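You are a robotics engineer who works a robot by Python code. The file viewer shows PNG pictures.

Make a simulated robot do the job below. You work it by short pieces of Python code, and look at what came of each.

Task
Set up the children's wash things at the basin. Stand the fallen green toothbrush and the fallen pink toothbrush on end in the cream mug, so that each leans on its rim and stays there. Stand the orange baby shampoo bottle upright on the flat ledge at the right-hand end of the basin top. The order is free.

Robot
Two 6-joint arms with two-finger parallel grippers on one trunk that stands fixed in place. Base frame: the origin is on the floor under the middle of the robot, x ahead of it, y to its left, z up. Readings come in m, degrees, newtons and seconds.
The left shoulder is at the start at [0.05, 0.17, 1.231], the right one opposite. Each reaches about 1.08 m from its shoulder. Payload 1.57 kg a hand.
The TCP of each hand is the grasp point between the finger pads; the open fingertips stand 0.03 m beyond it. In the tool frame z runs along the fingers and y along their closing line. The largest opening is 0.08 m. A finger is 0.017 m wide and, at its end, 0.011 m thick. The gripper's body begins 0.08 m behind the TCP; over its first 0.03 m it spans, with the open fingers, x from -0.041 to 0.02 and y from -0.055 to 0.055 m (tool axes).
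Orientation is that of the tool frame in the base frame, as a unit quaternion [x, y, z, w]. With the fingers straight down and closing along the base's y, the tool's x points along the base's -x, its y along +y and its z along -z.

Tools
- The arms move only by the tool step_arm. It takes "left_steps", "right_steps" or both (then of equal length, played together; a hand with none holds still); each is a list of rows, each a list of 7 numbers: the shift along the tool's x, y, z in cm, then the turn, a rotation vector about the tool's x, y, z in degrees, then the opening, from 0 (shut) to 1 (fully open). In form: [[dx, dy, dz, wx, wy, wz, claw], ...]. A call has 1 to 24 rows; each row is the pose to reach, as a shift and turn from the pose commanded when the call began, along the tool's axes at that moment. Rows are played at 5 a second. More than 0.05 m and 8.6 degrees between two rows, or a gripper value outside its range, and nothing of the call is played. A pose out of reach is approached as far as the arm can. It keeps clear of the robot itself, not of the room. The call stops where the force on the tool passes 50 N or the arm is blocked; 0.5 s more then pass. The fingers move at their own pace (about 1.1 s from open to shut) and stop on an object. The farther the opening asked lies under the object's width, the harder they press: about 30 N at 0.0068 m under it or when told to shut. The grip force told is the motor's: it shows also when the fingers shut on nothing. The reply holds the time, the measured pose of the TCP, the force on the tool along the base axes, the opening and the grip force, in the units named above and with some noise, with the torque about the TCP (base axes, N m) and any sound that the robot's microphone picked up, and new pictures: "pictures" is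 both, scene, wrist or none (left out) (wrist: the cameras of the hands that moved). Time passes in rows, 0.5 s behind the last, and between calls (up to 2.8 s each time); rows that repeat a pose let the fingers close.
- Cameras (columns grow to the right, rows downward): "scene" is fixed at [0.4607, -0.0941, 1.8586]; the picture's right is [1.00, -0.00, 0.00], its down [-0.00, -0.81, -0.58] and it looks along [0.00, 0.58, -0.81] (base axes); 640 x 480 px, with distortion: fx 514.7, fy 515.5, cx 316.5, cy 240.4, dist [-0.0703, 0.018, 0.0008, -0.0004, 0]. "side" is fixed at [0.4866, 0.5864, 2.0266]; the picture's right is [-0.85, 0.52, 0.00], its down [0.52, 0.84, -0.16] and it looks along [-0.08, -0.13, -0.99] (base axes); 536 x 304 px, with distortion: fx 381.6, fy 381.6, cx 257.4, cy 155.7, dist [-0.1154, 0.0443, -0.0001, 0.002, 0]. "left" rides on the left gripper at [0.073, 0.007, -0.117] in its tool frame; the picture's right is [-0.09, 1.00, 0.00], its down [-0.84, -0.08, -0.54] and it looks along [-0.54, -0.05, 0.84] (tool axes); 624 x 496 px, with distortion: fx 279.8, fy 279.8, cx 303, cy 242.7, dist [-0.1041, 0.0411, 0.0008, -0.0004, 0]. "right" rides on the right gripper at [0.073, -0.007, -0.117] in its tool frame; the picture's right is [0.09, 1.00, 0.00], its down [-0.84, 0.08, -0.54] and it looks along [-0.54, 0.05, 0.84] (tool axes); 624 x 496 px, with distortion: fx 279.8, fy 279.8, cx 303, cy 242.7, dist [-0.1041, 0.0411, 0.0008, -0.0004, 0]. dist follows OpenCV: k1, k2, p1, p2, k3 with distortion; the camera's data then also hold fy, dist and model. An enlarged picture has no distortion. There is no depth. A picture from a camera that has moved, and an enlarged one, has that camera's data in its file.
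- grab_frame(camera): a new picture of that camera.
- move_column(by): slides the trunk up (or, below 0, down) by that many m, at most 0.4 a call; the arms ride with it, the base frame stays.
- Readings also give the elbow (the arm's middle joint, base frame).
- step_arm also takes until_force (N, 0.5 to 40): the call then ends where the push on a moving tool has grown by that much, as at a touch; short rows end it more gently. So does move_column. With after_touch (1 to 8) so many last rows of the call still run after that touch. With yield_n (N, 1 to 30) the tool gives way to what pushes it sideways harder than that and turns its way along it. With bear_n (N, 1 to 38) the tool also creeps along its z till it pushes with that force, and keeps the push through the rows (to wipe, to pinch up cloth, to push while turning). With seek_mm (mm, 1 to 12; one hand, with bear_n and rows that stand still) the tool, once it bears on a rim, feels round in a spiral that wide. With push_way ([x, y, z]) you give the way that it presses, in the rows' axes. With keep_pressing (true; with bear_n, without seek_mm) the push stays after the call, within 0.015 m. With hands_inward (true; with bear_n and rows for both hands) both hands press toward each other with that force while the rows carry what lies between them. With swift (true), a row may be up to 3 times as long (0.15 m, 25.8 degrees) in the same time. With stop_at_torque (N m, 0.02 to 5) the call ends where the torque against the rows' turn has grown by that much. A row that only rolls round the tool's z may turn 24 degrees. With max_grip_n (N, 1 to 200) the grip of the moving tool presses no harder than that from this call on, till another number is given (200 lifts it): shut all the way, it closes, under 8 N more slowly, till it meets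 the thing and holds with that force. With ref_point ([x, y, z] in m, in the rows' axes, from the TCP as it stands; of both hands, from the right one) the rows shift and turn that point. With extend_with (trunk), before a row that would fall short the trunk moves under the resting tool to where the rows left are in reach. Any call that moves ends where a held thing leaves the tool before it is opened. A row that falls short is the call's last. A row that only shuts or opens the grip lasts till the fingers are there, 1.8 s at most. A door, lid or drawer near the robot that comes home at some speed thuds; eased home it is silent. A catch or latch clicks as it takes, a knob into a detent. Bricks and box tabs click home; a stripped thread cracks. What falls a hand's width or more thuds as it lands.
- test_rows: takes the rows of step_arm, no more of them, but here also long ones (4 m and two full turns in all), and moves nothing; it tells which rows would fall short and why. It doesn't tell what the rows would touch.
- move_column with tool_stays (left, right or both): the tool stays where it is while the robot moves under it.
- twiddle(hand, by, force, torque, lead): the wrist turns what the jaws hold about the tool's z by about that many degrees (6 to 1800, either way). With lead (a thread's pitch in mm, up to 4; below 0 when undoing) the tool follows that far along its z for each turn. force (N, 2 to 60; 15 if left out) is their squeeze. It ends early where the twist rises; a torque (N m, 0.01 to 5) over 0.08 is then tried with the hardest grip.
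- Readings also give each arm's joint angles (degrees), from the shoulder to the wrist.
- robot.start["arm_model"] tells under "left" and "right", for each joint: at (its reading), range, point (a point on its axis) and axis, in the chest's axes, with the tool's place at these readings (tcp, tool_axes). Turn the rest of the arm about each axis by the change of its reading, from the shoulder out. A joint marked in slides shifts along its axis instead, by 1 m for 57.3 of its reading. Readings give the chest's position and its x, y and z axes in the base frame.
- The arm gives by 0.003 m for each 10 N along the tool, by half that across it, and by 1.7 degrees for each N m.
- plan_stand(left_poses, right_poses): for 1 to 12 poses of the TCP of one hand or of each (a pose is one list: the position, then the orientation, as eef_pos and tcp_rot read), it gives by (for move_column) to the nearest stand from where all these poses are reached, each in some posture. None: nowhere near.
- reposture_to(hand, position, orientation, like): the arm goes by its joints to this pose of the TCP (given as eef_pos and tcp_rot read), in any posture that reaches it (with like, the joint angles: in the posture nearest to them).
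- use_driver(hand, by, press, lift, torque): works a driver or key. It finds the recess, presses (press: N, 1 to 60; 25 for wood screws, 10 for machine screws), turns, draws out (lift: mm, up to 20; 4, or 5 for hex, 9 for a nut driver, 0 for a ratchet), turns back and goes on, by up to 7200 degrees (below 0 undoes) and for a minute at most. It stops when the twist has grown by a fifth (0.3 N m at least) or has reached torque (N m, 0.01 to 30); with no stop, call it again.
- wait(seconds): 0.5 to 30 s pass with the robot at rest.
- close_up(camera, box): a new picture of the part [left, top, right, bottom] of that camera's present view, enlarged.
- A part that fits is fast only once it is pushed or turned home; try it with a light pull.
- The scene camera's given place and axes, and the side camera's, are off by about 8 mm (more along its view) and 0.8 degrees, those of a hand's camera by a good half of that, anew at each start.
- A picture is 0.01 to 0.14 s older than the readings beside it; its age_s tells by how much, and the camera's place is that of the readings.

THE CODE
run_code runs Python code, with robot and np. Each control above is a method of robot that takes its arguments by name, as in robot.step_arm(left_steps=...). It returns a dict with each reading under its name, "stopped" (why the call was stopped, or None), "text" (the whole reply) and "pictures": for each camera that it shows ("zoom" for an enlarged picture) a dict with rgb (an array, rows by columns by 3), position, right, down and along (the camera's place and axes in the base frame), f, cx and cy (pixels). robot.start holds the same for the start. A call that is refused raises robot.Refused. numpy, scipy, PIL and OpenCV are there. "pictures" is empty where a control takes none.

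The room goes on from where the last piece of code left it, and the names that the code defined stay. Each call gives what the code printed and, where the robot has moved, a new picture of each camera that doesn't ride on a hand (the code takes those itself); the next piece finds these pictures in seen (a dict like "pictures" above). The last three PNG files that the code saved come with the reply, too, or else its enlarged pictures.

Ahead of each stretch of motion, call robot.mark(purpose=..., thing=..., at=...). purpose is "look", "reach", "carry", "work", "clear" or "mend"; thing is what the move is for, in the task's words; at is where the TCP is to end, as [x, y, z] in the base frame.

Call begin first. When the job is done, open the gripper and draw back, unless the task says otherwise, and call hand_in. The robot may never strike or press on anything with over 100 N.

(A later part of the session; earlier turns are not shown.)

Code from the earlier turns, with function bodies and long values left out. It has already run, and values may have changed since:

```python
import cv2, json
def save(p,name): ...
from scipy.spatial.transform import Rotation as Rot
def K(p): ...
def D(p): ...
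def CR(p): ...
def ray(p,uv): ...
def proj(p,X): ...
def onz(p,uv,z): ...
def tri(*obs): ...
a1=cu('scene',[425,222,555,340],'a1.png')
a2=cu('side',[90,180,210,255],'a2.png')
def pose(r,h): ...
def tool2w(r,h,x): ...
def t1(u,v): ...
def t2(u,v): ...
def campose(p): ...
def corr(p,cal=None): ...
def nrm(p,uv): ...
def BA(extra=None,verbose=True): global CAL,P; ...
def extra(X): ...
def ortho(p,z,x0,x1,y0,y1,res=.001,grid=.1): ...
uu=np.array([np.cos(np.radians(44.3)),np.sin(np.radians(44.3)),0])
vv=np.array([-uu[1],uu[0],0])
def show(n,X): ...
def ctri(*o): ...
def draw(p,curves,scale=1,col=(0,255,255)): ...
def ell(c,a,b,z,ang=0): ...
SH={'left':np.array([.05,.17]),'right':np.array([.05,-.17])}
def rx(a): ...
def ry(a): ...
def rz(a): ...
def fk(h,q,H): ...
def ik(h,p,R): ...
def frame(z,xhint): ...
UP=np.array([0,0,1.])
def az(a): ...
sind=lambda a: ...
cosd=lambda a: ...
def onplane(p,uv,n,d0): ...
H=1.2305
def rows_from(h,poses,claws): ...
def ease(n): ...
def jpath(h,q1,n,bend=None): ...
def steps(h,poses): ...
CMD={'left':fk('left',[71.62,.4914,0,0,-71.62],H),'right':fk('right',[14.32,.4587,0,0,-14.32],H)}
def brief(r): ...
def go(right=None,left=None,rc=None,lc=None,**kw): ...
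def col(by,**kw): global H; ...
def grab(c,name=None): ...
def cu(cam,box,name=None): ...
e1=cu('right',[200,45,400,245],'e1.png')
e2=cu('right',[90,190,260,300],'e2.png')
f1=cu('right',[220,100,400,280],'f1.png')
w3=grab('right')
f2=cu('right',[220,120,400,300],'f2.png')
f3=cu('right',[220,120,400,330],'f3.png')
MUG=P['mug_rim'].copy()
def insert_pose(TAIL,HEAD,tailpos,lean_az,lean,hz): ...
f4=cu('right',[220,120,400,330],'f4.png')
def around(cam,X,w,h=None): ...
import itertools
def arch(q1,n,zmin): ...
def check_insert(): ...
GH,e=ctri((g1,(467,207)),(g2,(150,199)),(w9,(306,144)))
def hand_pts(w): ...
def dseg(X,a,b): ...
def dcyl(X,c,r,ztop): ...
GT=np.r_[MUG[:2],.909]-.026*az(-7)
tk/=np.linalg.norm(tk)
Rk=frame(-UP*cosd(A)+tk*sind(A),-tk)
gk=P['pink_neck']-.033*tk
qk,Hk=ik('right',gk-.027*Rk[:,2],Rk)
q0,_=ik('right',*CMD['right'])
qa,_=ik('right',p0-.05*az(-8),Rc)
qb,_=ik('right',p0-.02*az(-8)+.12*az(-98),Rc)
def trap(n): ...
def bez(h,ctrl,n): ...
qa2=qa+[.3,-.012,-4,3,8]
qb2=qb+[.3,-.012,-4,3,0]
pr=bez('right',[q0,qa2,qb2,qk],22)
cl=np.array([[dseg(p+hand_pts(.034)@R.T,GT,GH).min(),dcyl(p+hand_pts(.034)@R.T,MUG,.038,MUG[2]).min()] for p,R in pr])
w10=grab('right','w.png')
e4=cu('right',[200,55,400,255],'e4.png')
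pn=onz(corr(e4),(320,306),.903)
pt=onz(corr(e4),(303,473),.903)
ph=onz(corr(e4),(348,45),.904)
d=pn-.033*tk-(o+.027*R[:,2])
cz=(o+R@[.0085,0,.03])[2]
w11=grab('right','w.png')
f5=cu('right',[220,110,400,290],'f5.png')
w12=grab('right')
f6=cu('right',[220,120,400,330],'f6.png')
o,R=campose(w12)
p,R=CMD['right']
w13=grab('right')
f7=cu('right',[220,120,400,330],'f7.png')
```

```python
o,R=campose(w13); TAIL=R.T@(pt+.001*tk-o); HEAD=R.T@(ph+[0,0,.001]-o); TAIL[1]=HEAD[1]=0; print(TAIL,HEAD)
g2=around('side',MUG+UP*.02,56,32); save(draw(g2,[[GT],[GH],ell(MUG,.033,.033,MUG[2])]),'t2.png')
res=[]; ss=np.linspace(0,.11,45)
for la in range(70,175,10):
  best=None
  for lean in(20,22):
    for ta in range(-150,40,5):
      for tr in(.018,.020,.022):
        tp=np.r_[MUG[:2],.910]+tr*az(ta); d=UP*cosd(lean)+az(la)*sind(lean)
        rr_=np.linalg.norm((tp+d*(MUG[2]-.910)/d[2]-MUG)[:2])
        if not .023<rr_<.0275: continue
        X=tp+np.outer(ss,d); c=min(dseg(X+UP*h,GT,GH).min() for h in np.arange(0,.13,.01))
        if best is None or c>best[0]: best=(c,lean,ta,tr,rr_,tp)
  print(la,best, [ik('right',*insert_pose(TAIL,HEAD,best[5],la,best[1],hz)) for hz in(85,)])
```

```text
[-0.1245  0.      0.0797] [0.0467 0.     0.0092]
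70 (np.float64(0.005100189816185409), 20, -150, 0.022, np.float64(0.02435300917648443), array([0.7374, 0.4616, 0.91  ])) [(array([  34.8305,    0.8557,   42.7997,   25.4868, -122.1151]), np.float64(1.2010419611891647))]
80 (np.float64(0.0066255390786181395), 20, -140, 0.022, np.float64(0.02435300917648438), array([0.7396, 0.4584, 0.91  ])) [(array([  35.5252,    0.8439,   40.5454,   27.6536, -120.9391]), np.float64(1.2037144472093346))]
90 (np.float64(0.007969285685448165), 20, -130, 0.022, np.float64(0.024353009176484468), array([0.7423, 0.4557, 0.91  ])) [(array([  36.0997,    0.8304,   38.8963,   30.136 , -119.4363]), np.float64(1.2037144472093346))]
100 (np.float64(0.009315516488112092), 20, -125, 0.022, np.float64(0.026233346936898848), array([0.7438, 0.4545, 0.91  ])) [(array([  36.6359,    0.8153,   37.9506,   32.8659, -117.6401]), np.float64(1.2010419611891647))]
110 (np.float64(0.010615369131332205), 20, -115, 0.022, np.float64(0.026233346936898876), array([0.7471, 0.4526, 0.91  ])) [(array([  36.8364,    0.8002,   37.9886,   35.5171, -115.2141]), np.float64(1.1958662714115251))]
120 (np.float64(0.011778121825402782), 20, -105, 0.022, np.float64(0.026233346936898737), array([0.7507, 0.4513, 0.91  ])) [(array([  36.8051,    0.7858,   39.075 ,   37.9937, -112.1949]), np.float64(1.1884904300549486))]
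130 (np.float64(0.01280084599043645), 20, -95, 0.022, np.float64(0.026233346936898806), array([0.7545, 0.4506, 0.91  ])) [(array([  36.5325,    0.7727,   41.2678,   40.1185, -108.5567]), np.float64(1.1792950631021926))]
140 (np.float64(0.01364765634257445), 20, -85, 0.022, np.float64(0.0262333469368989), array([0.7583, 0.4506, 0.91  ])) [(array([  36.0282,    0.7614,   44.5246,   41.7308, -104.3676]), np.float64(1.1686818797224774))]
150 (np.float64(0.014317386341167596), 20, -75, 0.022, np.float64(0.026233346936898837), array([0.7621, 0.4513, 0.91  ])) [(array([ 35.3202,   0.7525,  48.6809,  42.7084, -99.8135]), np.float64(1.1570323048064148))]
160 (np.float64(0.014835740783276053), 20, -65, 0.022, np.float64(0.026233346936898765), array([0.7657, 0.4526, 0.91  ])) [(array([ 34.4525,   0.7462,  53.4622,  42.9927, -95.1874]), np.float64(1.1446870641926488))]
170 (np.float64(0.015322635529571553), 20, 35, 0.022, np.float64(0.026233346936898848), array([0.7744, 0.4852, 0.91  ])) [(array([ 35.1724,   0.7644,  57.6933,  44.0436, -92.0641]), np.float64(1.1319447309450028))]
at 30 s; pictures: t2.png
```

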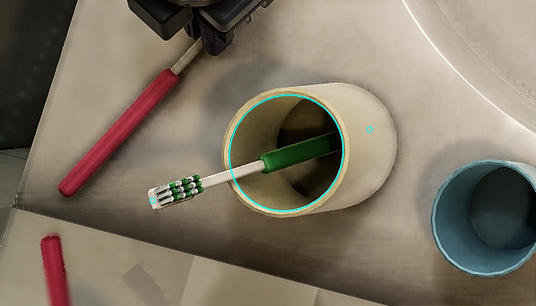

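```python
for la in (130,145,160,172):
  for lean in(14,16,18):
    best=None
    for ta in range(-150,-30,5):
      for tr in(.019,.021):
        tp=np.r_[MUG[:2],.910]+tr*az(ta); d=UP*cosd(lean)+az(la)*sind(lean)
        rr_=np.linalg.norm((tp+d*(MUG[2]-.910)/d[2]-MUG)[:2])
        if not .022<rr_<.0255: continue
        X=tp+np.outer(ss,d); c=min(dseg(X+UP*h,GT,GH).min() for h in np.arange(0,.13,.01))
        if best is None or c>best[0]: best=(round(c,4),ta,tr,round(rr_,4),tp)
    print(la,lean,[float(x) for x in best[:4]])
    for hz in(95,105,112):
        p,R=insert_pose(TAIL,HEAD,best[4],la,lean,hz); X=p+hand_pts(.026)@R.T; q,Hh=ik('right',p,R)
        print('     ',hz,q,'H %.3f green %.3f mug %.3f'%(Hh,min(dseg(X+UP*h,GT,GH).min() for h in np.arange(0,.13,.01)),dcyl(X,MUG,.038,MUG[2]).min()))
```

```text
130 14 [0.0148, -110.0, 0.021, 0.0233]
      95 [  33.0618    0.8075   51.612    27.4062 -100.2661] H 1.178 green 0.040 mug 0.020
      105 [ 31.9914   0.8448  53.2399  17.2622 -95.162 ] H 1.183 green 0.037 mug 0.021
      112 [ 31.5543   0.8725  53.7324  10.3109 -92.0609] H 1.185 green 0.034 mug 0.021
130 16 [0.014, -105.0, 0.021, 0.0241]
      95 [  33.6587    0.8067   49.4712   28.2455 -100.6126] H 1.182 green 0.041 mug 0.019
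      105 [ 32.5589   0.8439  51.1962  18.0686 -95.3896] H 1.187 green 0.037 mug 0.019
      112 [ 32.101    0.8717  51.7272  11.0676 -92.2303] H 1.190 green 0.035 mug 0.020
130 18 [0.013, -100.0, 0.021, 0.0251]
      95 [  34.2785    0.806    47.2853   29.113  -101.0415] H 1.185 green 0.043 mug 0.018
      105 [ 33.1483   0.843   49.1267  18.9022 -95.6853] H 1.192 green 0.039 mug 0.018
      112 [ 32.6684   0.871   49.7064  11.8466 -92.46  ] H 1.195 green 0.036 mug 0.019
145 14 [0.0167, -100.0, 0.021, 0.025]
      95 [ 32.502    0.7949  54.3394  28.7457 -96.4308] H 1.168 green 0.041 mug 0.020
      105 [ 31.4633   0.8315  55.3142  18.6805 -91.6688] H 1.175 green 0.041 mug 0.020
      112 [ 31.0449   0.8587  55.402   11.8111 -88.7216] H 1.179 green 0.038 mug 0.020
145 16 [0.0155, -90.0, 0.021, 0.0241]
      95 [ 32.9784   0.7935  52.6405  29.8202 -96.1724] H 1.170 green 0.041 mug 0.018
      105 [ 31.9223   0.8297  53.6019  19.7591 -91.3729] H 1.178 green 0.041 mug 0.019
      112 [ 31.4889   0.8569  53.6641  12.8691 -88.4076] H 1.183 green 0.038 mug 0.019
145 18 [0.0144, -85.0, 0.021, 0.0251]
      95 [ 33.5635   0.7907  50.8773  31.0124 -96.049 ] H 1.172 green 0.043 mug 0.017
      105 [ 32.4845   0.8265  51.8539  20.9559 -91.1962] H 1.181 green 0.043 mug 0.017
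      112 [ 32.0322   0.8536  51.906   14.0416 -88.2058] H 1.187 green 0.039 mug 0.018
160 14 [0.018, -85.0, 0.021, 0.025]
      95 [ 31.5926   0.7876  58.0412  29.1825 -92.5282] H 1.155 green 0.041 mug 0.019
      105 [ 30.6064   0.8235  58.3357  19.2421 -88.169 ] H 1.164 green 0.040 mug 0.020
      112 [ 30.2205   0.8503  58.0195  12.4999 -85.4071] H 1.169 green 0.040 mug 0.020
160 16 [0.0164, -75.0, 0.021, 0.0241]
      95 [ 32.0108   0.785   56.9299  30.3853 -91.666 ] H 1.156 green 0.041 mug 0.018
      105 [ 31.0148   0.8204  57.1023  20.492  -87.3565] H 1.166 green 0.041 mug 0.018
      112 [ 30.6178   0.8469  56.7003  13.7662 -84.6215] H 1.172 green 0.040 mug 0.018
160 18 [0.0153, -70.0, 0.021, 0.0251]
      95 [ 32.5043   0.7807  55.7915  31.6846 -90.8851] H 1.157 green 0.043 mug 0.016
      105 [ 31.4953   0.8155  55.8584  21.8448 -86.6244] H 1.167 green 0.043 mug 0.017
      112 [ 31.0848   0.8417  55.3807  15.1369 -83.9174] H 1.174 green 0.042 mug 0.017
172 14 [0.0182, -70.0, 0.021, 0.024]
      95 [ 30.7415   0.7862  61.414   28.9176 -89.6929] H 1.145 green 0.039 mug 0.019
      105 [ 29.8032   0.8218  61.2124  19.0819 -85.6342] H 1.154 green 0.038 mug 0.019
      112 [ 29.4477   0.8482  60.6084  12.4495 -83.0091] H 1.160 green 0.038 mug 0.019
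172 16 [0.0173, -65.0, 0.021, 0.0248]
      95 [ 31.1119   0.7812  60.8292  30.0986 -88.3754] H 1.144 green 0.040 mug 0.017
      105 [ 30.1666   0.8162  60.4271  20.3409 -84.4267] H 1.154 green 0.040 mug 0.018
      112 [ 29.8021   0.8422  59.6946  13.7542 -81.86  ] H 1.161 green 0.040 mug 0.018
172 18 [0.015, -55.0, 0.021, 0.024]
      95 [ 31.5018   0.7781  60.2542  31.3181 -87.0775] H 1.143 green 0.041 mug 0.016
      105 [ 30.553    0.8124  59.6559  21.6548 -83.2512] H 1.155 green 0.040 mug 0.016
      112 [ 30.1805   0.8379  58.7997  15.1218 -80.7505] H 1.162 green 0.041 mug 0.016
at 30 s; pictures: none, as the robot has not moved
```

```python
tp=np.r_[MUG[:2],MUG[2]+.024]+.021*az(-95)
pi_,Ri=insert_pose(TAIL,HEAD,tp,145,15,100); qi,Hi=ik('right',pi_,Ri); print(pi_,qi,Hi)
robot.mark(purpose='carry',thing='pink toothbrush',at=[float(x) for x in pi_-UP*.123])
r=col(Hi-H)
w14=grab('right'); f8=cu('right',[220,120,400,330],'f8.png')
o,R=campose(w14); tw=o+R@TAIL; hw=o+R@HEAD
g1=around('scene',tw,70,52); g2=around('side',(tw+hw)/2,70,45)
save(draw(g1,[[tw],[hw]]),'t1.png'); save(draw(g2,[[tw],[hw]]),'t2.png')
q0,_=ik('right',*CMD['right'])
def clear(ps):
    out=[]
    for p,R in ps:
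        Bp=p+np.linspace(TAIL,HEAD,20)@R.T; X=p+hand_pts(.006)@R.T
        out.append([dseg(Bp,GT,GH).min(),dcyl(Bp,MUG,.038,MUG[2]).min(),dseg(X,GT,GH).min(),.955-(Bp@uu).max(),(np.r_[Bp,X]@vv).min()+.523])
    return np.array(out)
pr=bez('right',[q0,qi],16); print(steps('right',pr)); print(clear(pr))
```

```text
[0.7273 0.4477 1.18  ] [ 32.145    0.8119  54.1233  24.2107 -93.7963] 1.2975951218239947
stopped: the held thing left the tool; the commanded pose is now the measured one t 31.9 chest [0.0005, 0.0023, 1.2631]
left [0.2351, 0.5574, 1.0923] cmd [0.235  0.555  1.0904] rot err 1.07 F [0.4, 0.9, 0.2] T [-0.01, -0.01, 0.03] w 0.0799 g 0.1 [47.4, 0.0, 2.3, 1.8, -35.9, -106.4, -68.9]
right [0.7817, 0.3684, 1.0601] cmd [0.7805 0.3673 1.0598] rot err 0.66 F [0.0, 0.1, -0.6] T [0.04, -0.02, 0.01] w 0.0001 g 23.5 [-38.1, 0.0, 12.2, 12.2, -8.1, -68.9, 21.3]
(np.float64(0.01202836864322029), np.float64(8.320851626024913))
[[0.0856 0.0696 0.0771 0.0111 0.1767]
 [0.0815 0.0628 0.0725 0.0146 0.1772]
 [0.0751 0.0532 0.0656 0.0203 0.1789]
 [0.0683 0.0449 0.0595 0.0265 0.182 ]
 [0.0619 0.0388 0.0547 0.0332 0.1866]
 [0.0558 0.0346 0.0516 0.0402 0.1928]
 [0.0503 0.0317 0.0505 0.0474 0.2009]
 [0.0456 0.0293 0.0515 0.0547 0.2107]
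 [0.0417 0.0259 0.0544 0.0619 0.2223]
 [0.0382 0.0218 0.0588 0.069  0.2304]
 [0.0351 0.0163 0.0644 0.0758 0.2251]
 [0.0324 0.0088 0.0708 0.0823 0.2207]
 [0.0298 0.0017 0.0776 0.0885 0.2171]
 [0.0271 0.     0.0847 0.0942 0.2146]
 [0.0263 0.     0.09   0.0978 0.2134]
 [0.0283 0.     0.0928 0.0995 0.2129]]
at 32 s; pictures: scene, side, f8.png, t1.png, t2.png
```

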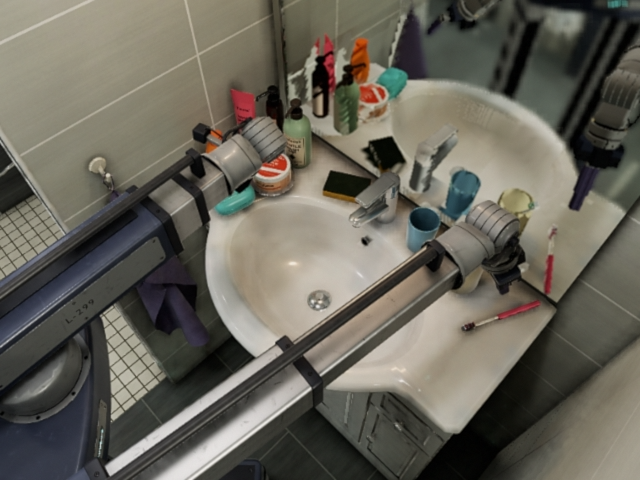

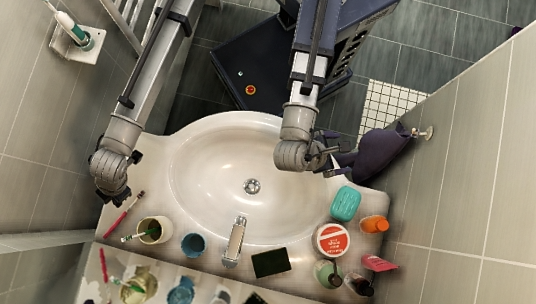

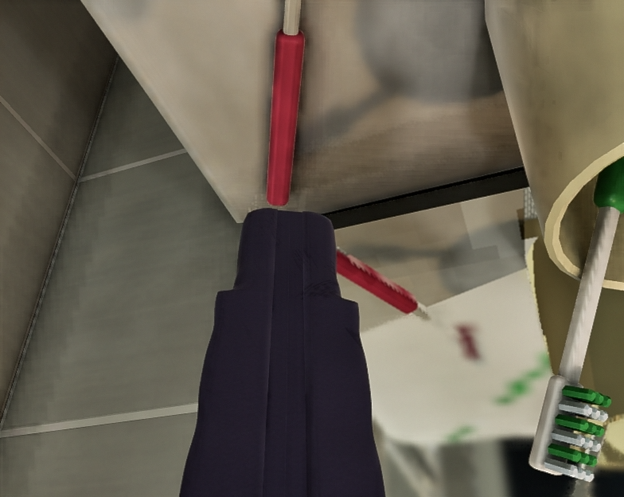

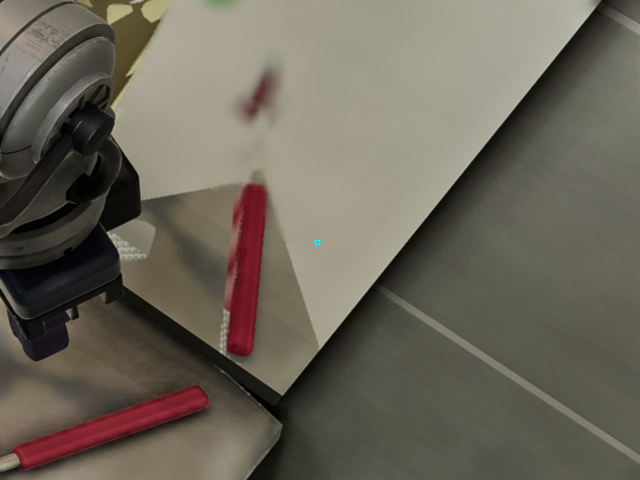

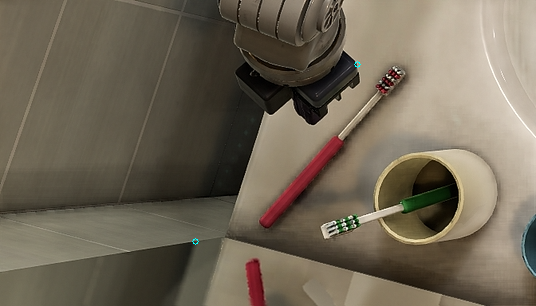

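```python
X,e=ctri((a1,(593,330)),(a2,(36,250)),(e2,(55,281))); show('mirror corner',X); print(e)
X,e=ctri((a1,(586,339)),(e2,(70,254))); show('mirror low corner',X); print(e)
show('old tail',pt)
w15=grab('right','w.png'); e5=cu('right',[215,30,395,210],'e5.png'); g3=cu('scene',[450,275,560,355],'g3.png')
print(r['text'])
```

```text
mirror corner [0.9463 0.4029 0.9137] u 0.959 v -0.373
[0.0014, 0.0008, 0.0009]
mirror low corner [0.946  0.4024 0.9027] u 0.958 v -0.373
[0.0006, 0.0006]
old tail [0.9184 0.4144 0.903 ] u 0.947 v -0.345
time_s: 31.9
left_eef_pos: [0.2351, 0.5574, 1.0923]
left_tcp_rot: [0.131, 0.933, 0.044, -0.331]
left_wrist_force: [0.4, 0.9, 0.2]
left_torque: [-0.01, -0.01, 0.03]
left_width: 0.0799
left_grip_force: 0.1
left_joint angles: [47.4, 0.0, 2.3, 1.8, -35.9, -106.4, -68.9]
left_elbow: [0.3021, 0.4424, 1.2667]
right_eef_pos: [0.7817, 0.3684, 1.0601]
right_tcp_rot: [-0.157, 0.968, 0.031, 0.193]
right_wrist_force: [0.0, 0.1, -0.6]
right_torque: [0.04, -0.02, 0.01]
right_width: 0.0001
right_grip_force: 23.5
right_joint angles: [-38.1, 0.0, 12.2, 12.2, -8.1, -68.9, 21.3]
right_elbow: [0.6207, 0.2776, 1.2626]
trunk travel left (down, up): [-0.77, 0.2]
chest position: [0.0005, 0.0023, 1.2631]
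chest axes: [[1.0, -0.0001, -0.0006], [0.0001, 1.0, -0.0016], [0.0006, 0.0016, 1.0]]
stopped: the held thing left the tool; the commanded pose is now the measured one
at 32 s; pictures: w.png, e5.png, g3.png
```

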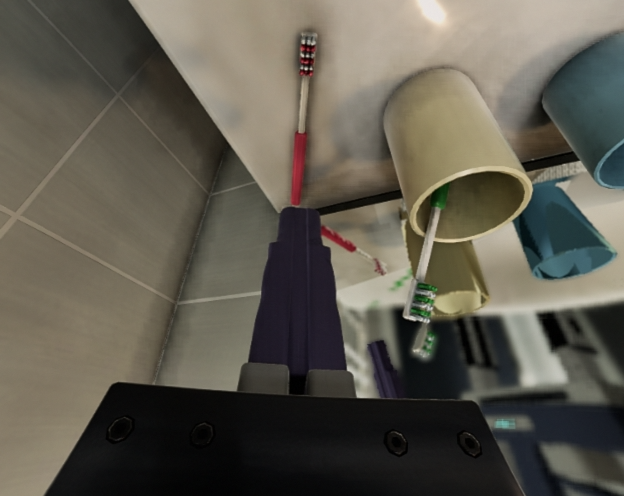

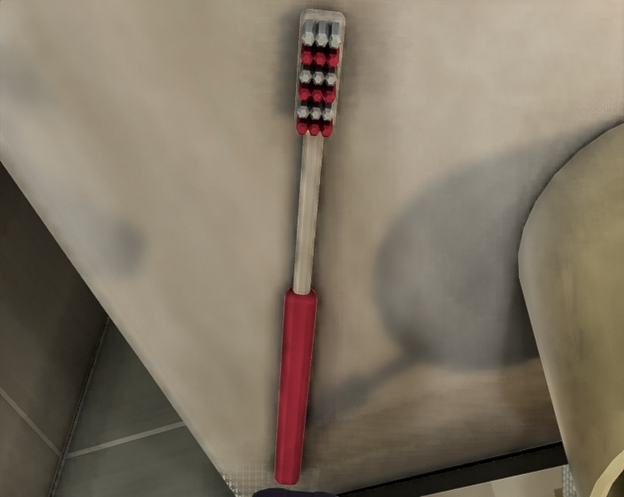

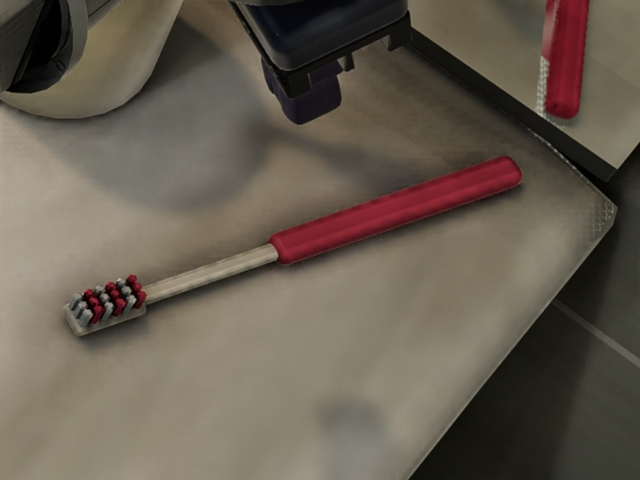

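```python
for nm,w,obs in [('g tuft',w3,((e1,(337,74)),(f1,(303,152)),(f2,(302,153)))),('g junc',w3,((e1,(312,294)),(f1,(271,379)),(f2,(269,368)))),
                 ('p tuft',w12,((e4,(347,77)),(f5,(313,132)),(f6,(311,123)))),('p junc',w12,((e4,(320,306)),(f5,(281,364)),(f6,(283,312))))]:
    X,e=ctri(*obs); o,R=campose(w); print(nm,X,e,'above corner %.4f'%(X[2]-(o+R@[.0085,0,.03])[2]))
save(np.hstack([cv2.resize(p['rgb'][40:470,220:380],None,fx=2,fy=2,interpolation=cv2.INTER_CUBIC) for p in(f3,f4,f6,f7)]),'t1.png')
pn2,e=ctri((e5,(301,290)),(g3,(277,249)),(g2,(338,140))); print(pn2,e)
pt2,e=ctri((e5,(287,480)),(g3,(517,168)),(g2,(264,224))); print(pt2,e)
```

```text
g tuft [0.6587 0.1988 0.9189] [0.0002, 0.0005, 0.0004] above corner 0.0185
g junc [0.672  0.2747 0.907 ] [0.0002, 0.0006, 0.0005] above corner 0.0067
p tuft [0.7462 0.356  0.9152] [0.0005, 0.0005, 0.0002] above corner 0.0154
p junc [0.8231 0.3818 0.9019] [0.0003, 0.0004, 0.0003] above corner 0.0022
[0.8219 0.3775 0.9016] [0.0014, 0.0002, 0.0016]
[0.9151 0.4096 0.9026] [0.0012, 0.0007, 0.0008]
at 32 s; pictures: t1.png
```

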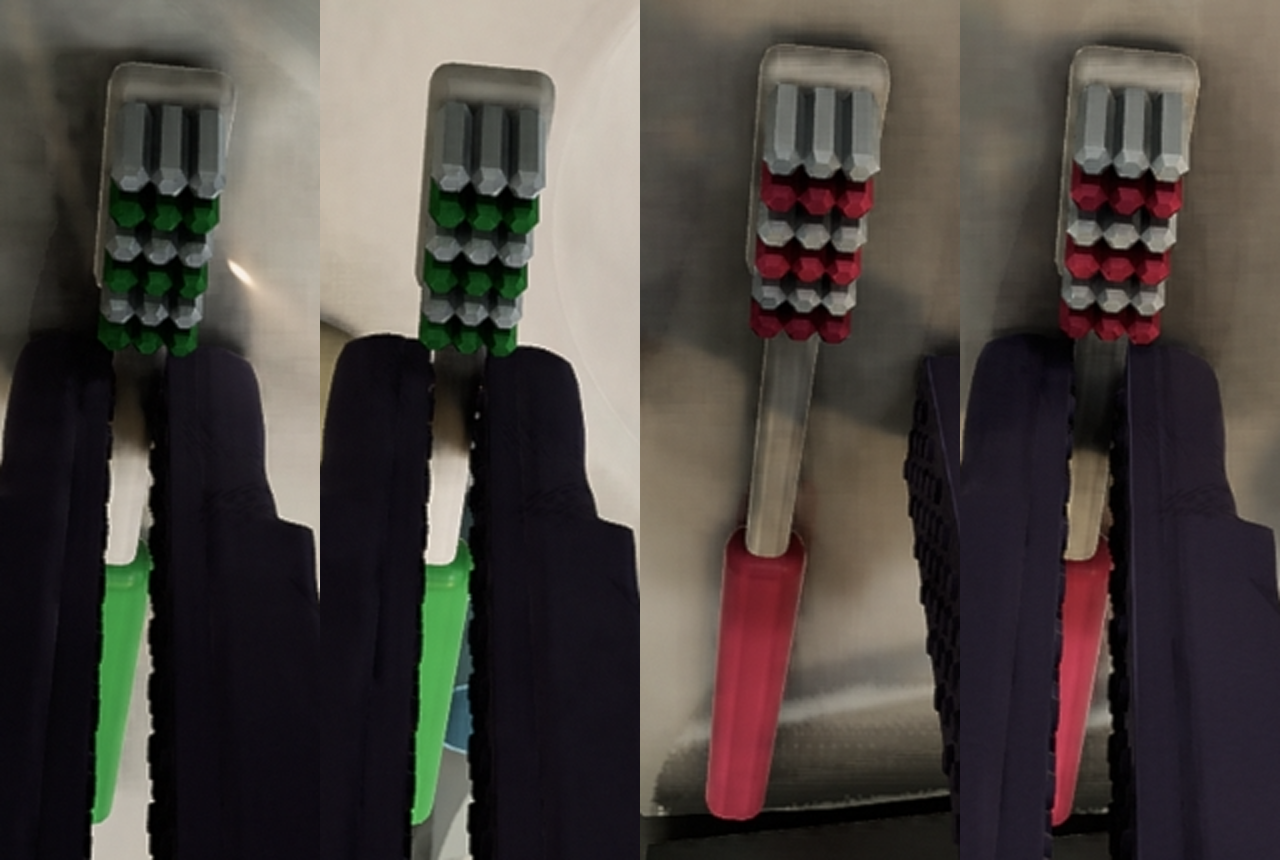

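```python
def sync(r):
    for h in SH: CMD[h]=fk(h,ik(h,*pose(r,h))[0],H)
sync(r)
pn=onz(corr(e5),(301,290),.903); pt=onz(corr(e5),(287,480),.903); ph=onz(corr(e5),(323,13),.904); print(pn,pt,ph)
tk=(pt-ph)+(pt2-pn2); tk[2]=0; tk/=np.linalg.norm(tk); print(tk)
A2=24; Rk=frame(-UP*cosd(A2)+tk*sind(A2),-tk); cor=(pn+pn2)/2+.005*tk; cor[2]=.8997
pk=cor-Rk@[.0085,0,.03]; qk,Hk=ik('right',pk,Rk); print(qk,Hk)
print([(round(dseg(pk+UP*d+hand_pts(.034)@Rk.T,GT,GH).min(),3),round(dcyl(pk+UP*d+hand_pts(.034)@Rk.T,MUG,.038,MUG[2]).min(),3)) for d in(0,.03,.06,.09,.12)])
pr=jpath('right',qk,5)
robot.mark(purpose='mend',thing='pink toothbrush',at=[float(x) for x in pk])
r=go(pr,rc=.42)
w16=grab('right','w.png'); e6=cu('right',[215,0,395,180],'e6.png'); print(proj(corr(e6),[pn,pt]))
```

```text
[0.8197 0.3777 0.903 ] [0.9138 0.4103 0.903 ] [0.7426 0.3515 0.904 ]
[0.9456 0.3252 0.    ]
[ 37.064    0.8606  -7.8693  22.7457 -19.6707] 1.1315436258767946
[(np.float64(0.038), np.float64(0.018)), (np.float64(0.035), np.float64(0.021)), (np.float64(0.032), np.float64(0.035)), (np.float64(0.044), np.float64(0.04)), (np.float64(0.05), np.float64(0.053))]
stopped: None t 33.8 chest [0.0016, 0.0012, 1.2652]
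left [0.237, 0.5569, 1.0943] cmd [0.2351 0.5574 1.0929] rot err 0.26 F [-0.1, -0.4, -0.2] T [0.0, 0.01, -0.03] w 0.0799 g 0.1 [47.3, 0.0, 2.3, 1.8, -36.0, -106.6, -68.8]
right [0.8218, 0.3763, 1.0627] cmd [0.8213 0.3778 1.0628] rot err 0.32 F [-0.3, 0.4, -0.2] T [-0.03, 0.01, -0.02] w 0.0334 g 0.1 [-37.0, 0.0, 13.1, 13.1, -8.1, -67.2, 19.9]
right joints allow a turn about the tool's z of [150.0, -190.0]
[[325.9821 238.0005]
 [302.2273 477.3904]]
at 34 s; pictures: scene, side, w.png, e6.png
```

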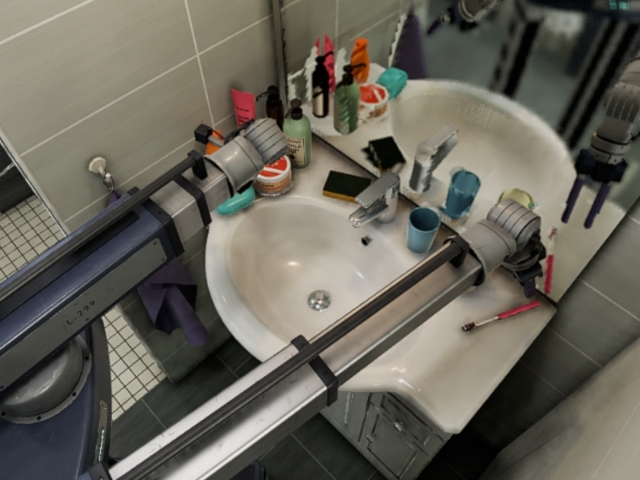

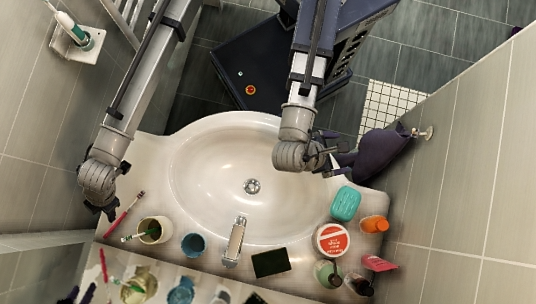

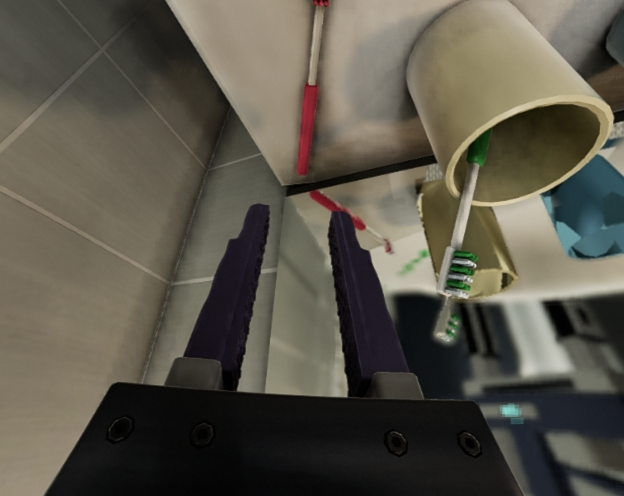

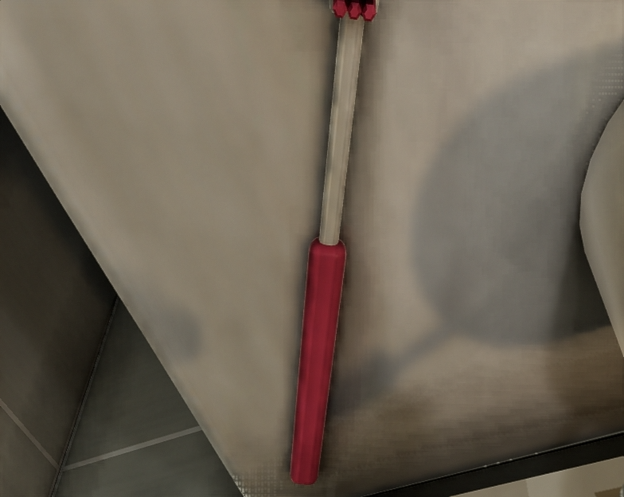

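```python
pn=onz(corr(e6),(328,241),.903); pt=onz(corr(e6),(304,481),.903); ph=pn-.082*tk
o,R=campose(w16); c=o+R@[.0085,0,.03]; d=pn-c; print('along %.4f lateral %.4f'%(d@tk,d@R[:,1]),c)
assert abs(d@R[:,1])<.005
r=col(.908-c[2])
r=col(-.011,until_force=2.5)
w17=grab('right','w.png'); f9=cu('right',[220,110,400,330],'f9.png'); o,R=campose(w17); print(o+R@[.0085,0,.03])
```

```text
along -0.0033 lateral 0.0029 [0.8241 0.3774 1.0323]
stopped: None t 35.8 chest [0.001, 0.0018, 1.1395]
left [0.2375, 0.5554, 0.9696] cmd [0.2351 0.5574 0.9686] rot err 0.26 F [-0.6, -0.5, -0.2] T [0.02, -0.01, -0.01] w 0.0799 g 0.0 [47.3, 0.0, 2.3, 1.8, -36.0, -106.6, -68.8]
right [0.8207, 0.376, 0.9407] cmd [0.8213 0.3778 0.9386] rot err 0.40 F [0.3, -0.1, -0.2] T [0.01, 0.01, -0.04] w 0.0334 g 0.0 [-37.0, 0.0, 13.1, 13.1, -8.2, -66.9, 19.9]
stopped: the force on the tool changed by as much as was asked; the commanded pose is now the measured one t 37.2 chest [-0.0002, 0.0008, 1.1326]
left [0.2357, 0.5551, 0.9602] cmd [0.2351 0.5574 0.9624] rot err 0.40 F [0.0, 0.3, 0.2] T [0.01, 0.0, 0.01] w 0.0799 g 0.0 [47.3, 0.0, 2.3, 1.8, -36.1, -106.7, -68.8]
right [0.8212, 0.3761, 0.9298] cmd [0.8213 0.3778 0.9323] rot err 0.40 F [0.0, 0.4, 2.8] T [0.07, -0.01, 0.03] w 0.0334 g 0.1 [-37.0, 0.0, 13.1, 13.1, -8.1, -66.9, 19.8]
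[0.8251 0.3767 0.9   ]
at 37 s; pictures: scene, side, w.png, f9.png
```

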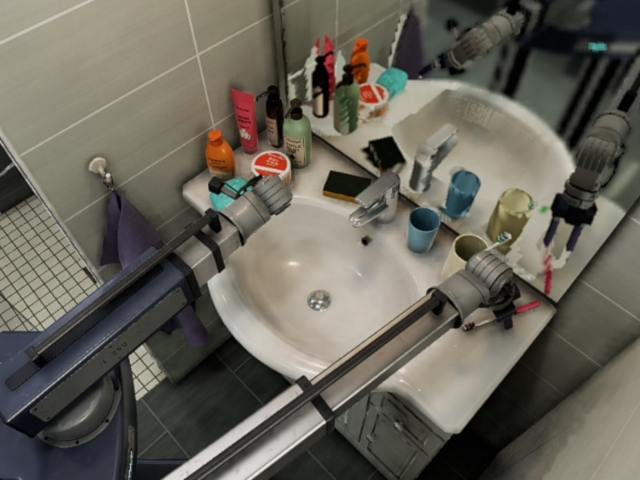

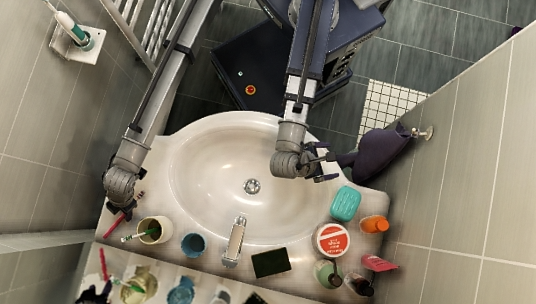

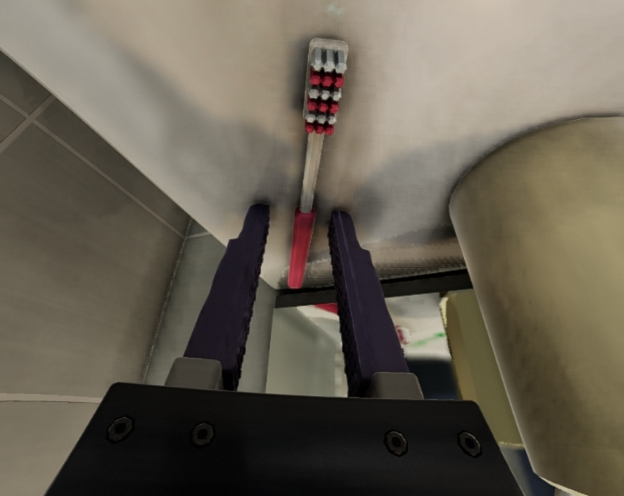

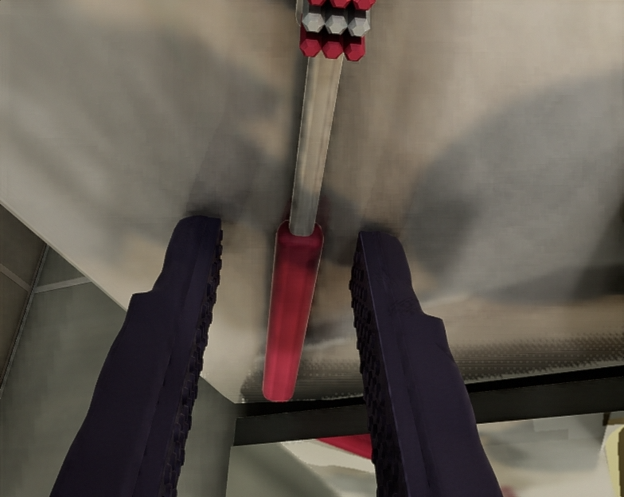

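```python
r=go([CMD['right']],rc=[0.],max_grip_n=25)
w18=grab('right','w.png'); f10=cu('right',[200,30,420,310],'f10.png')
o,R=campose(w17); zc=(o+R@[.0085,0,.03])[2]+.005
JUNC=R.T@(onz(corr(f9),(301,229),zc)-o); tt=R.T@tk; JUNC[1]=tt[1]=0
TAIL=JUNC+.101*tt; HEAD=JUNC-.082*tt; print(JUNC,TAIL,HEAD)
tp=np.r_[MUG[:2],MUG[2]+.024]+.021*az(-95)
pi_,Ri=insert_pose(TAIL,HEAD,tp,145,15,100); qi,Hi=ik('right',pi_,Ri); print(pi_,qi,Hi)
```

```text
stopped: None t 38.6 chest [-0.0004, 0.0008, 1.1327]
left [0.2356, 0.5551, 0.9602] cmd [0.2351 0.5574 0.9624] rot err 0.40 F [0.1, -0.1, 0.3] T [-0.01, 0.01, 0.01] w 0.0799 g 0.0 [47.2, 0.0, 2.3, 1.8, -36.1, -106.7, -68.8]
right [0.8203, 0.3751, 0.9304] cmd [0.8213 0.3778 0.9323] rot err 0.26 F [-0.5, 1.1, 3.5] T [0.04, 0.01, 0.03] w 0.011 g 25.3 [-37.0, 0.0, 13.1, 13.1, -8.0, -66.9, 19.8]
left_mean force [0.01, -0.05, -0.21]
right_mean force [-0.26, 0.59, 2.44]
right joints allow a turn about the tool's z of [150.0, -190.0]
[0.0101 0.     0.0238] [-0.0818  0.      0.0655] [ 0.0848  0.     -0.0102]
[0.7366 0.4416 1.1376] [ 31.7534   0.8171  52.0137  23.752  -94.4388] 1.2614951634833853
at 39 s; pictures: scene, side, w.png, f10.png
```

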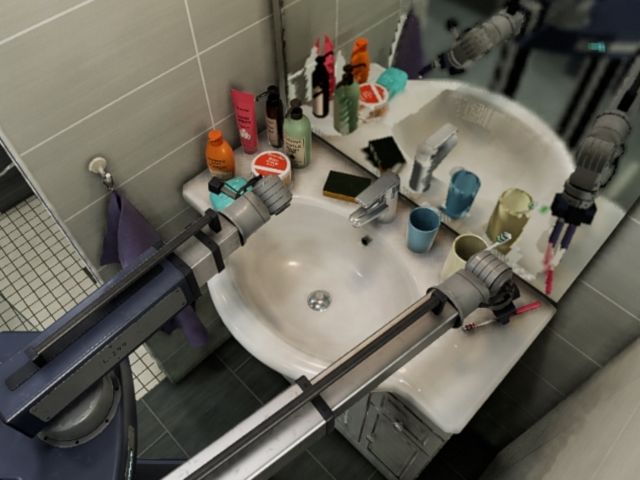

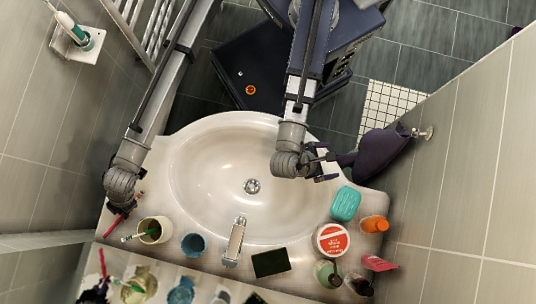

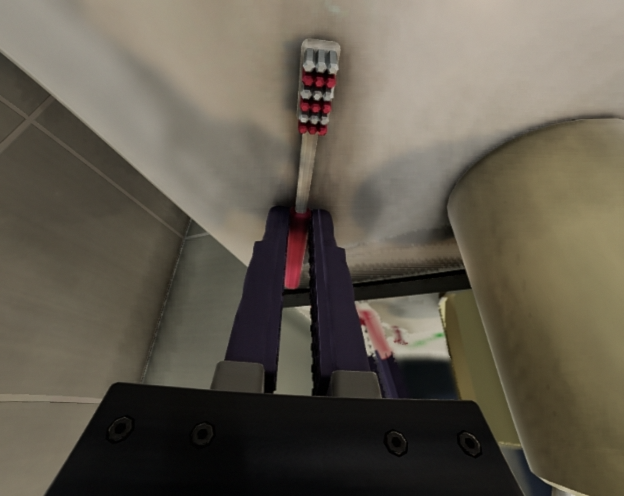

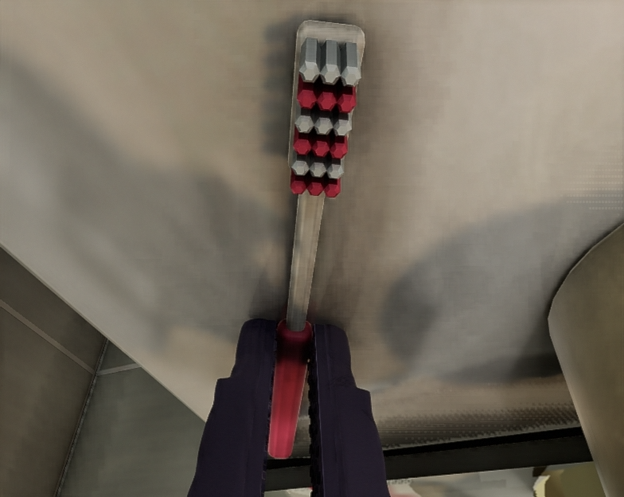

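```python
robot.mark(purpose='carry',thing='pink toothbrush',at=[float(x) for x in pi_-UP*.095])
r=col(Hi+.002-H)
w19=grab('right'); f11=cu('right',[200,30,420,310],'f11.png')
o,R=campose(w19); tw=o+R@TAIL; hw=o+R@HEAD
g1=around('scene',tw,70,52); g2=around('side',(tw+hw)/2,70,45)
save(draw(g1,[[tw],[hw]]),'t1.png'); save(draw(g2,[[tw],[hw]]),'t2.png')
q0,_=ik('right',*CMD['right'])
pr=bez('right',[q0,qi],16); print(steps('right',pr)); print(clear(pr))
```

```text
stopped: None t 40.7 chest [0.0002, 0.0019, 1.2619]
left [0.2369, 0.5568, 1.0914] cmd [0.2351 0.5574 1.0926] rot err 0.26 F [0.1, -0.1, 0.3] T [0.01, -0.03, -0.03] w 0.0799 g 0.1 [47.3, 0.0, 2.3, 1.8, -36.0, -106.6, -68.8]
right [0.8209, 0.3762, 1.0619] cmd [0.8213 0.3778 1.0625] rot err 0.30 F [0.6, 0.7, -0.8] T [0.02, -0.03, 0.03] w 0.0109 g 25.3 [-37.0, 0.0, 13.1, 13.1, -8.1, -67.0, 19.8]
(np.float64(0.011704684309635631), np.float64(8.343681410891067))
[[0.0863 0.0731 0.0607 0.0134 0.1669]
 [0.0808 0.0651 0.0574 0.0171 0.1687]
 [0.0724 0.0547 0.053  0.0229 0.1727]
 [0.0643 0.0468 0.0494 0.0291 0.1771]
 [0.0567 0.0422 0.0426 0.0356 0.1813]
 [0.0503 0.0402 0.038  0.0422 0.1868]
 [0.0447 0.0391 0.0344 0.0489 0.1935]
 [0.0403 0.0377 0.0331 0.0557 0.2012]
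 [0.0369 0.0357 0.0349 0.0625 0.2097]
 [0.0343 0.0318 0.0394 0.0691 0.2158]
 [0.0323 0.0265 0.0458 0.0757 0.2114]
 [0.0309 0.0189 0.0534 0.082  0.2078]
 [0.0298 0.0111 0.0617 0.0881 0.2053]
 [0.0313 0.0168 0.0707 0.0939 0.2038]
 [0.0375 0.0227 0.0772 0.0977 0.2034]
 [0.0416 0.026  0.0805 0.0995 0.2034]]
at 41 s; pictures: scene, side, f11.png, t1.png, t2.png
```

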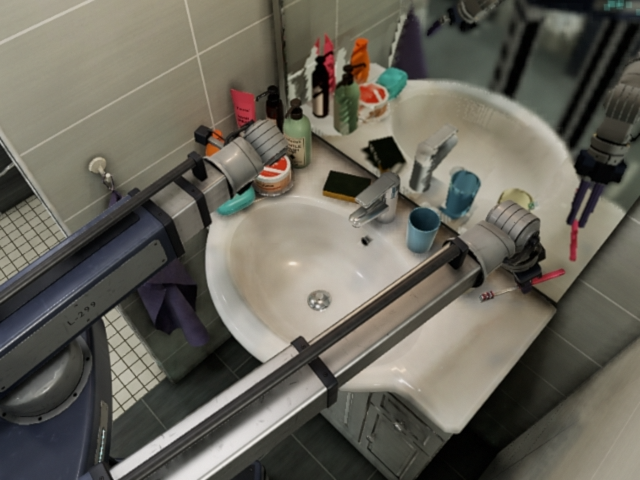

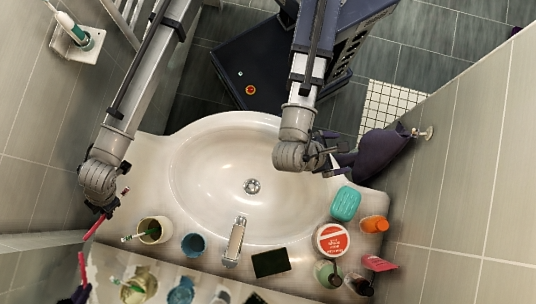

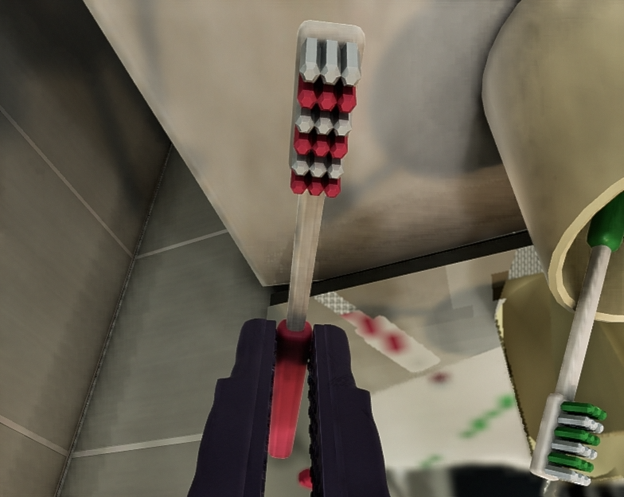

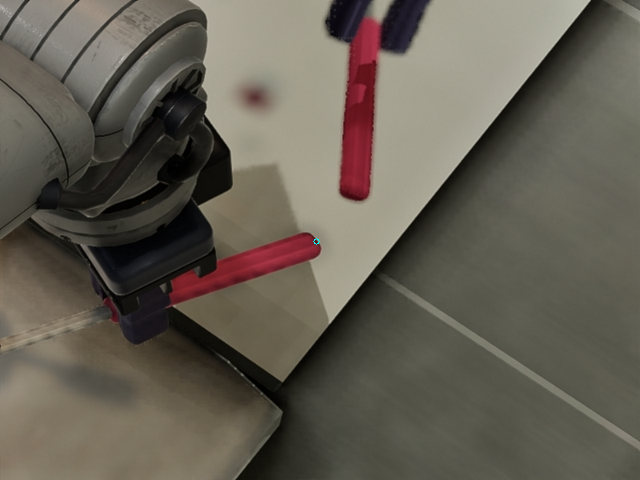

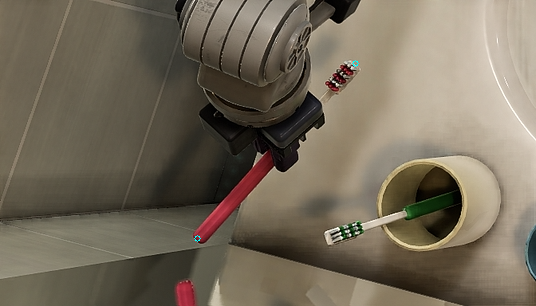

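```python
qm=q0+(qi-q0)*np.array([.95,.7,.7,.6,.7]); qm[1]-=.008
pr=bez('right',[q0,qm,qi],16); print(steps('right',pr)); cl=clear(pr); print(cl.min(0))
assert cl[:,0].min()>.028 and cl[:,1].min()>.017 and cl[:,2].min()>.03
r=go(pr)
w20,g1,g2=check_insert(); print('plan',tp-MUG)
```

```text
(np.float64(0.012875093043819114), np.float64(8.452085326992608))
[0.0337 0.0156 0.0406 0.0139 0.1662]
Traceback (most recent call last):
  File "code40", line 4, in <module>
    assert cl[:,0].min()>.028 and cl[:,1].min()>.017 and cl[:,2].min()>.03
           ^^^^^^^^^^^^^^^^^^^^^^^^^^^^^^^^^^^^^^^^^^^^^^^^^^^^^^^^^^^^^^^
AssertionError
at 41 s; pictures: none, as the robot has not moved
```

```python
best=None
for f in itertools.product((.5,.7,.9),(-.02,-.01,0,.01),(.6,.7,.85),(0,4,8),(.4,.55,.7)):
    qm=q0+(qi-q0)*np.array([f[0],.6,f[2],.5,f[4]])+[0,f[1],0,f[3],0]
    ps=[fk('right',(1-s)**2*q0+2*s*(1-s)*qm+s*s*qi,H) for s in np.linspace(.03,1,25)]; c=clear(ps).min(0)
    if c[0]>.028 and c[1]>.021 and c[2]>.03 and c[3]>.0125:
        cost=np.linalg.norm((qm-(q0+qi)/2)*[3,200,1,1,1])
        if best is None or cost<best[0]: best=(cost,qm,c)
print(best)
pr=bez('right',[q0,best[1],qi],17); print(steps('right',pr))
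r=go(pr)
w20,g1,g2=check_insert(); print('plan',tp-MUG)
```

```text
None
Traceback (most recent call last):
  File "code41", line 10, in <module>
    pr=bez('right',[q0,best[1],qi],17); print(steps('right',pr))
                       ~~~~^^^
TypeError: 'NoneType' object is not subscriptable
at 41 s; pictures: none, as the robot has not moved
```

```python
best=None
for f in itertools.product((.7,1,1.3),(-.02,-.01,0),(.8,.95,1.1),(0,4,8),(.55,.7,.9)):
    qm=q0+(qi-q0)*np.array([f[0],.6,f[2],.5,f[4]])+[0,f[1],0,f[3],0]
    ps=[fk('right',(1-s)**2*q0+2*s*(1-s)*qm+s*s*qi,H) for s in np.linspace(.03,1,25)]; c=clear(ps).min(0)
    if c[0]>.028 and c[1]>.018 and c[2]>.03 and c[3]>.0125:
        cost=np.linalg.norm((qm-(q0+qi)/2)*[3,200,1,1,1])
        if best is None or cost<best[0]: best=(cost,qm,c)
print(best)
if best:
    pr=bez('right',[q0,best[1],qi],17); print(steps('right',pr))
    r=go(pr)
    w20,g1,g2=check_insert(); print('plan',tp-MUG)
```

```text
(np.float64(22.358734891213956), array([ 30.1603,   0.8345,  40.0371,  23.2488, -60.7931]), array([0.0296, 0.0196, 0.0366, 0.0145, 0.1651]))
(np.float64(0.011423281205250163), np.float64(7.945360923881023))
stopped: None t 44.8 chest [0.0001, 0.0017, 1.262]
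left [0.2369, 0.5566, 1.0916] cmd [0.2351 0.5574 1.0926] rot err 0.26 F [1.7, 0.3, 0.4] T [0.02, 0.01, 0.02] w 0.0799 g 0.1 [47.3, 0.0, 2.3, 1.8, -36.0, -106.6, -68.8]
right [0.7355, 0.4408, 1.1372] cmd [0.7366 0.4416 1.1396] rot err 0.67 F [-0.2, 0.2, 0.4] T [0.0, -0.01, -0.02] w 0.0109 g 25.0 [-31.7, 0.0, 11.8, 11.8, 51.8, -65.7, 94.2]
right joints allow a turn about the tool's z of [70.0, -260.0]
tail [0.7557 0.4489 1.0352] [-0.0007 -0.0237  0.0244] head [0.7155 0.4766 1.2116]
plan [-0.0018 -0.0209  0.024 ]
at 45 s; pictures: scene, side, t1.png, t2.png, t3.png
```

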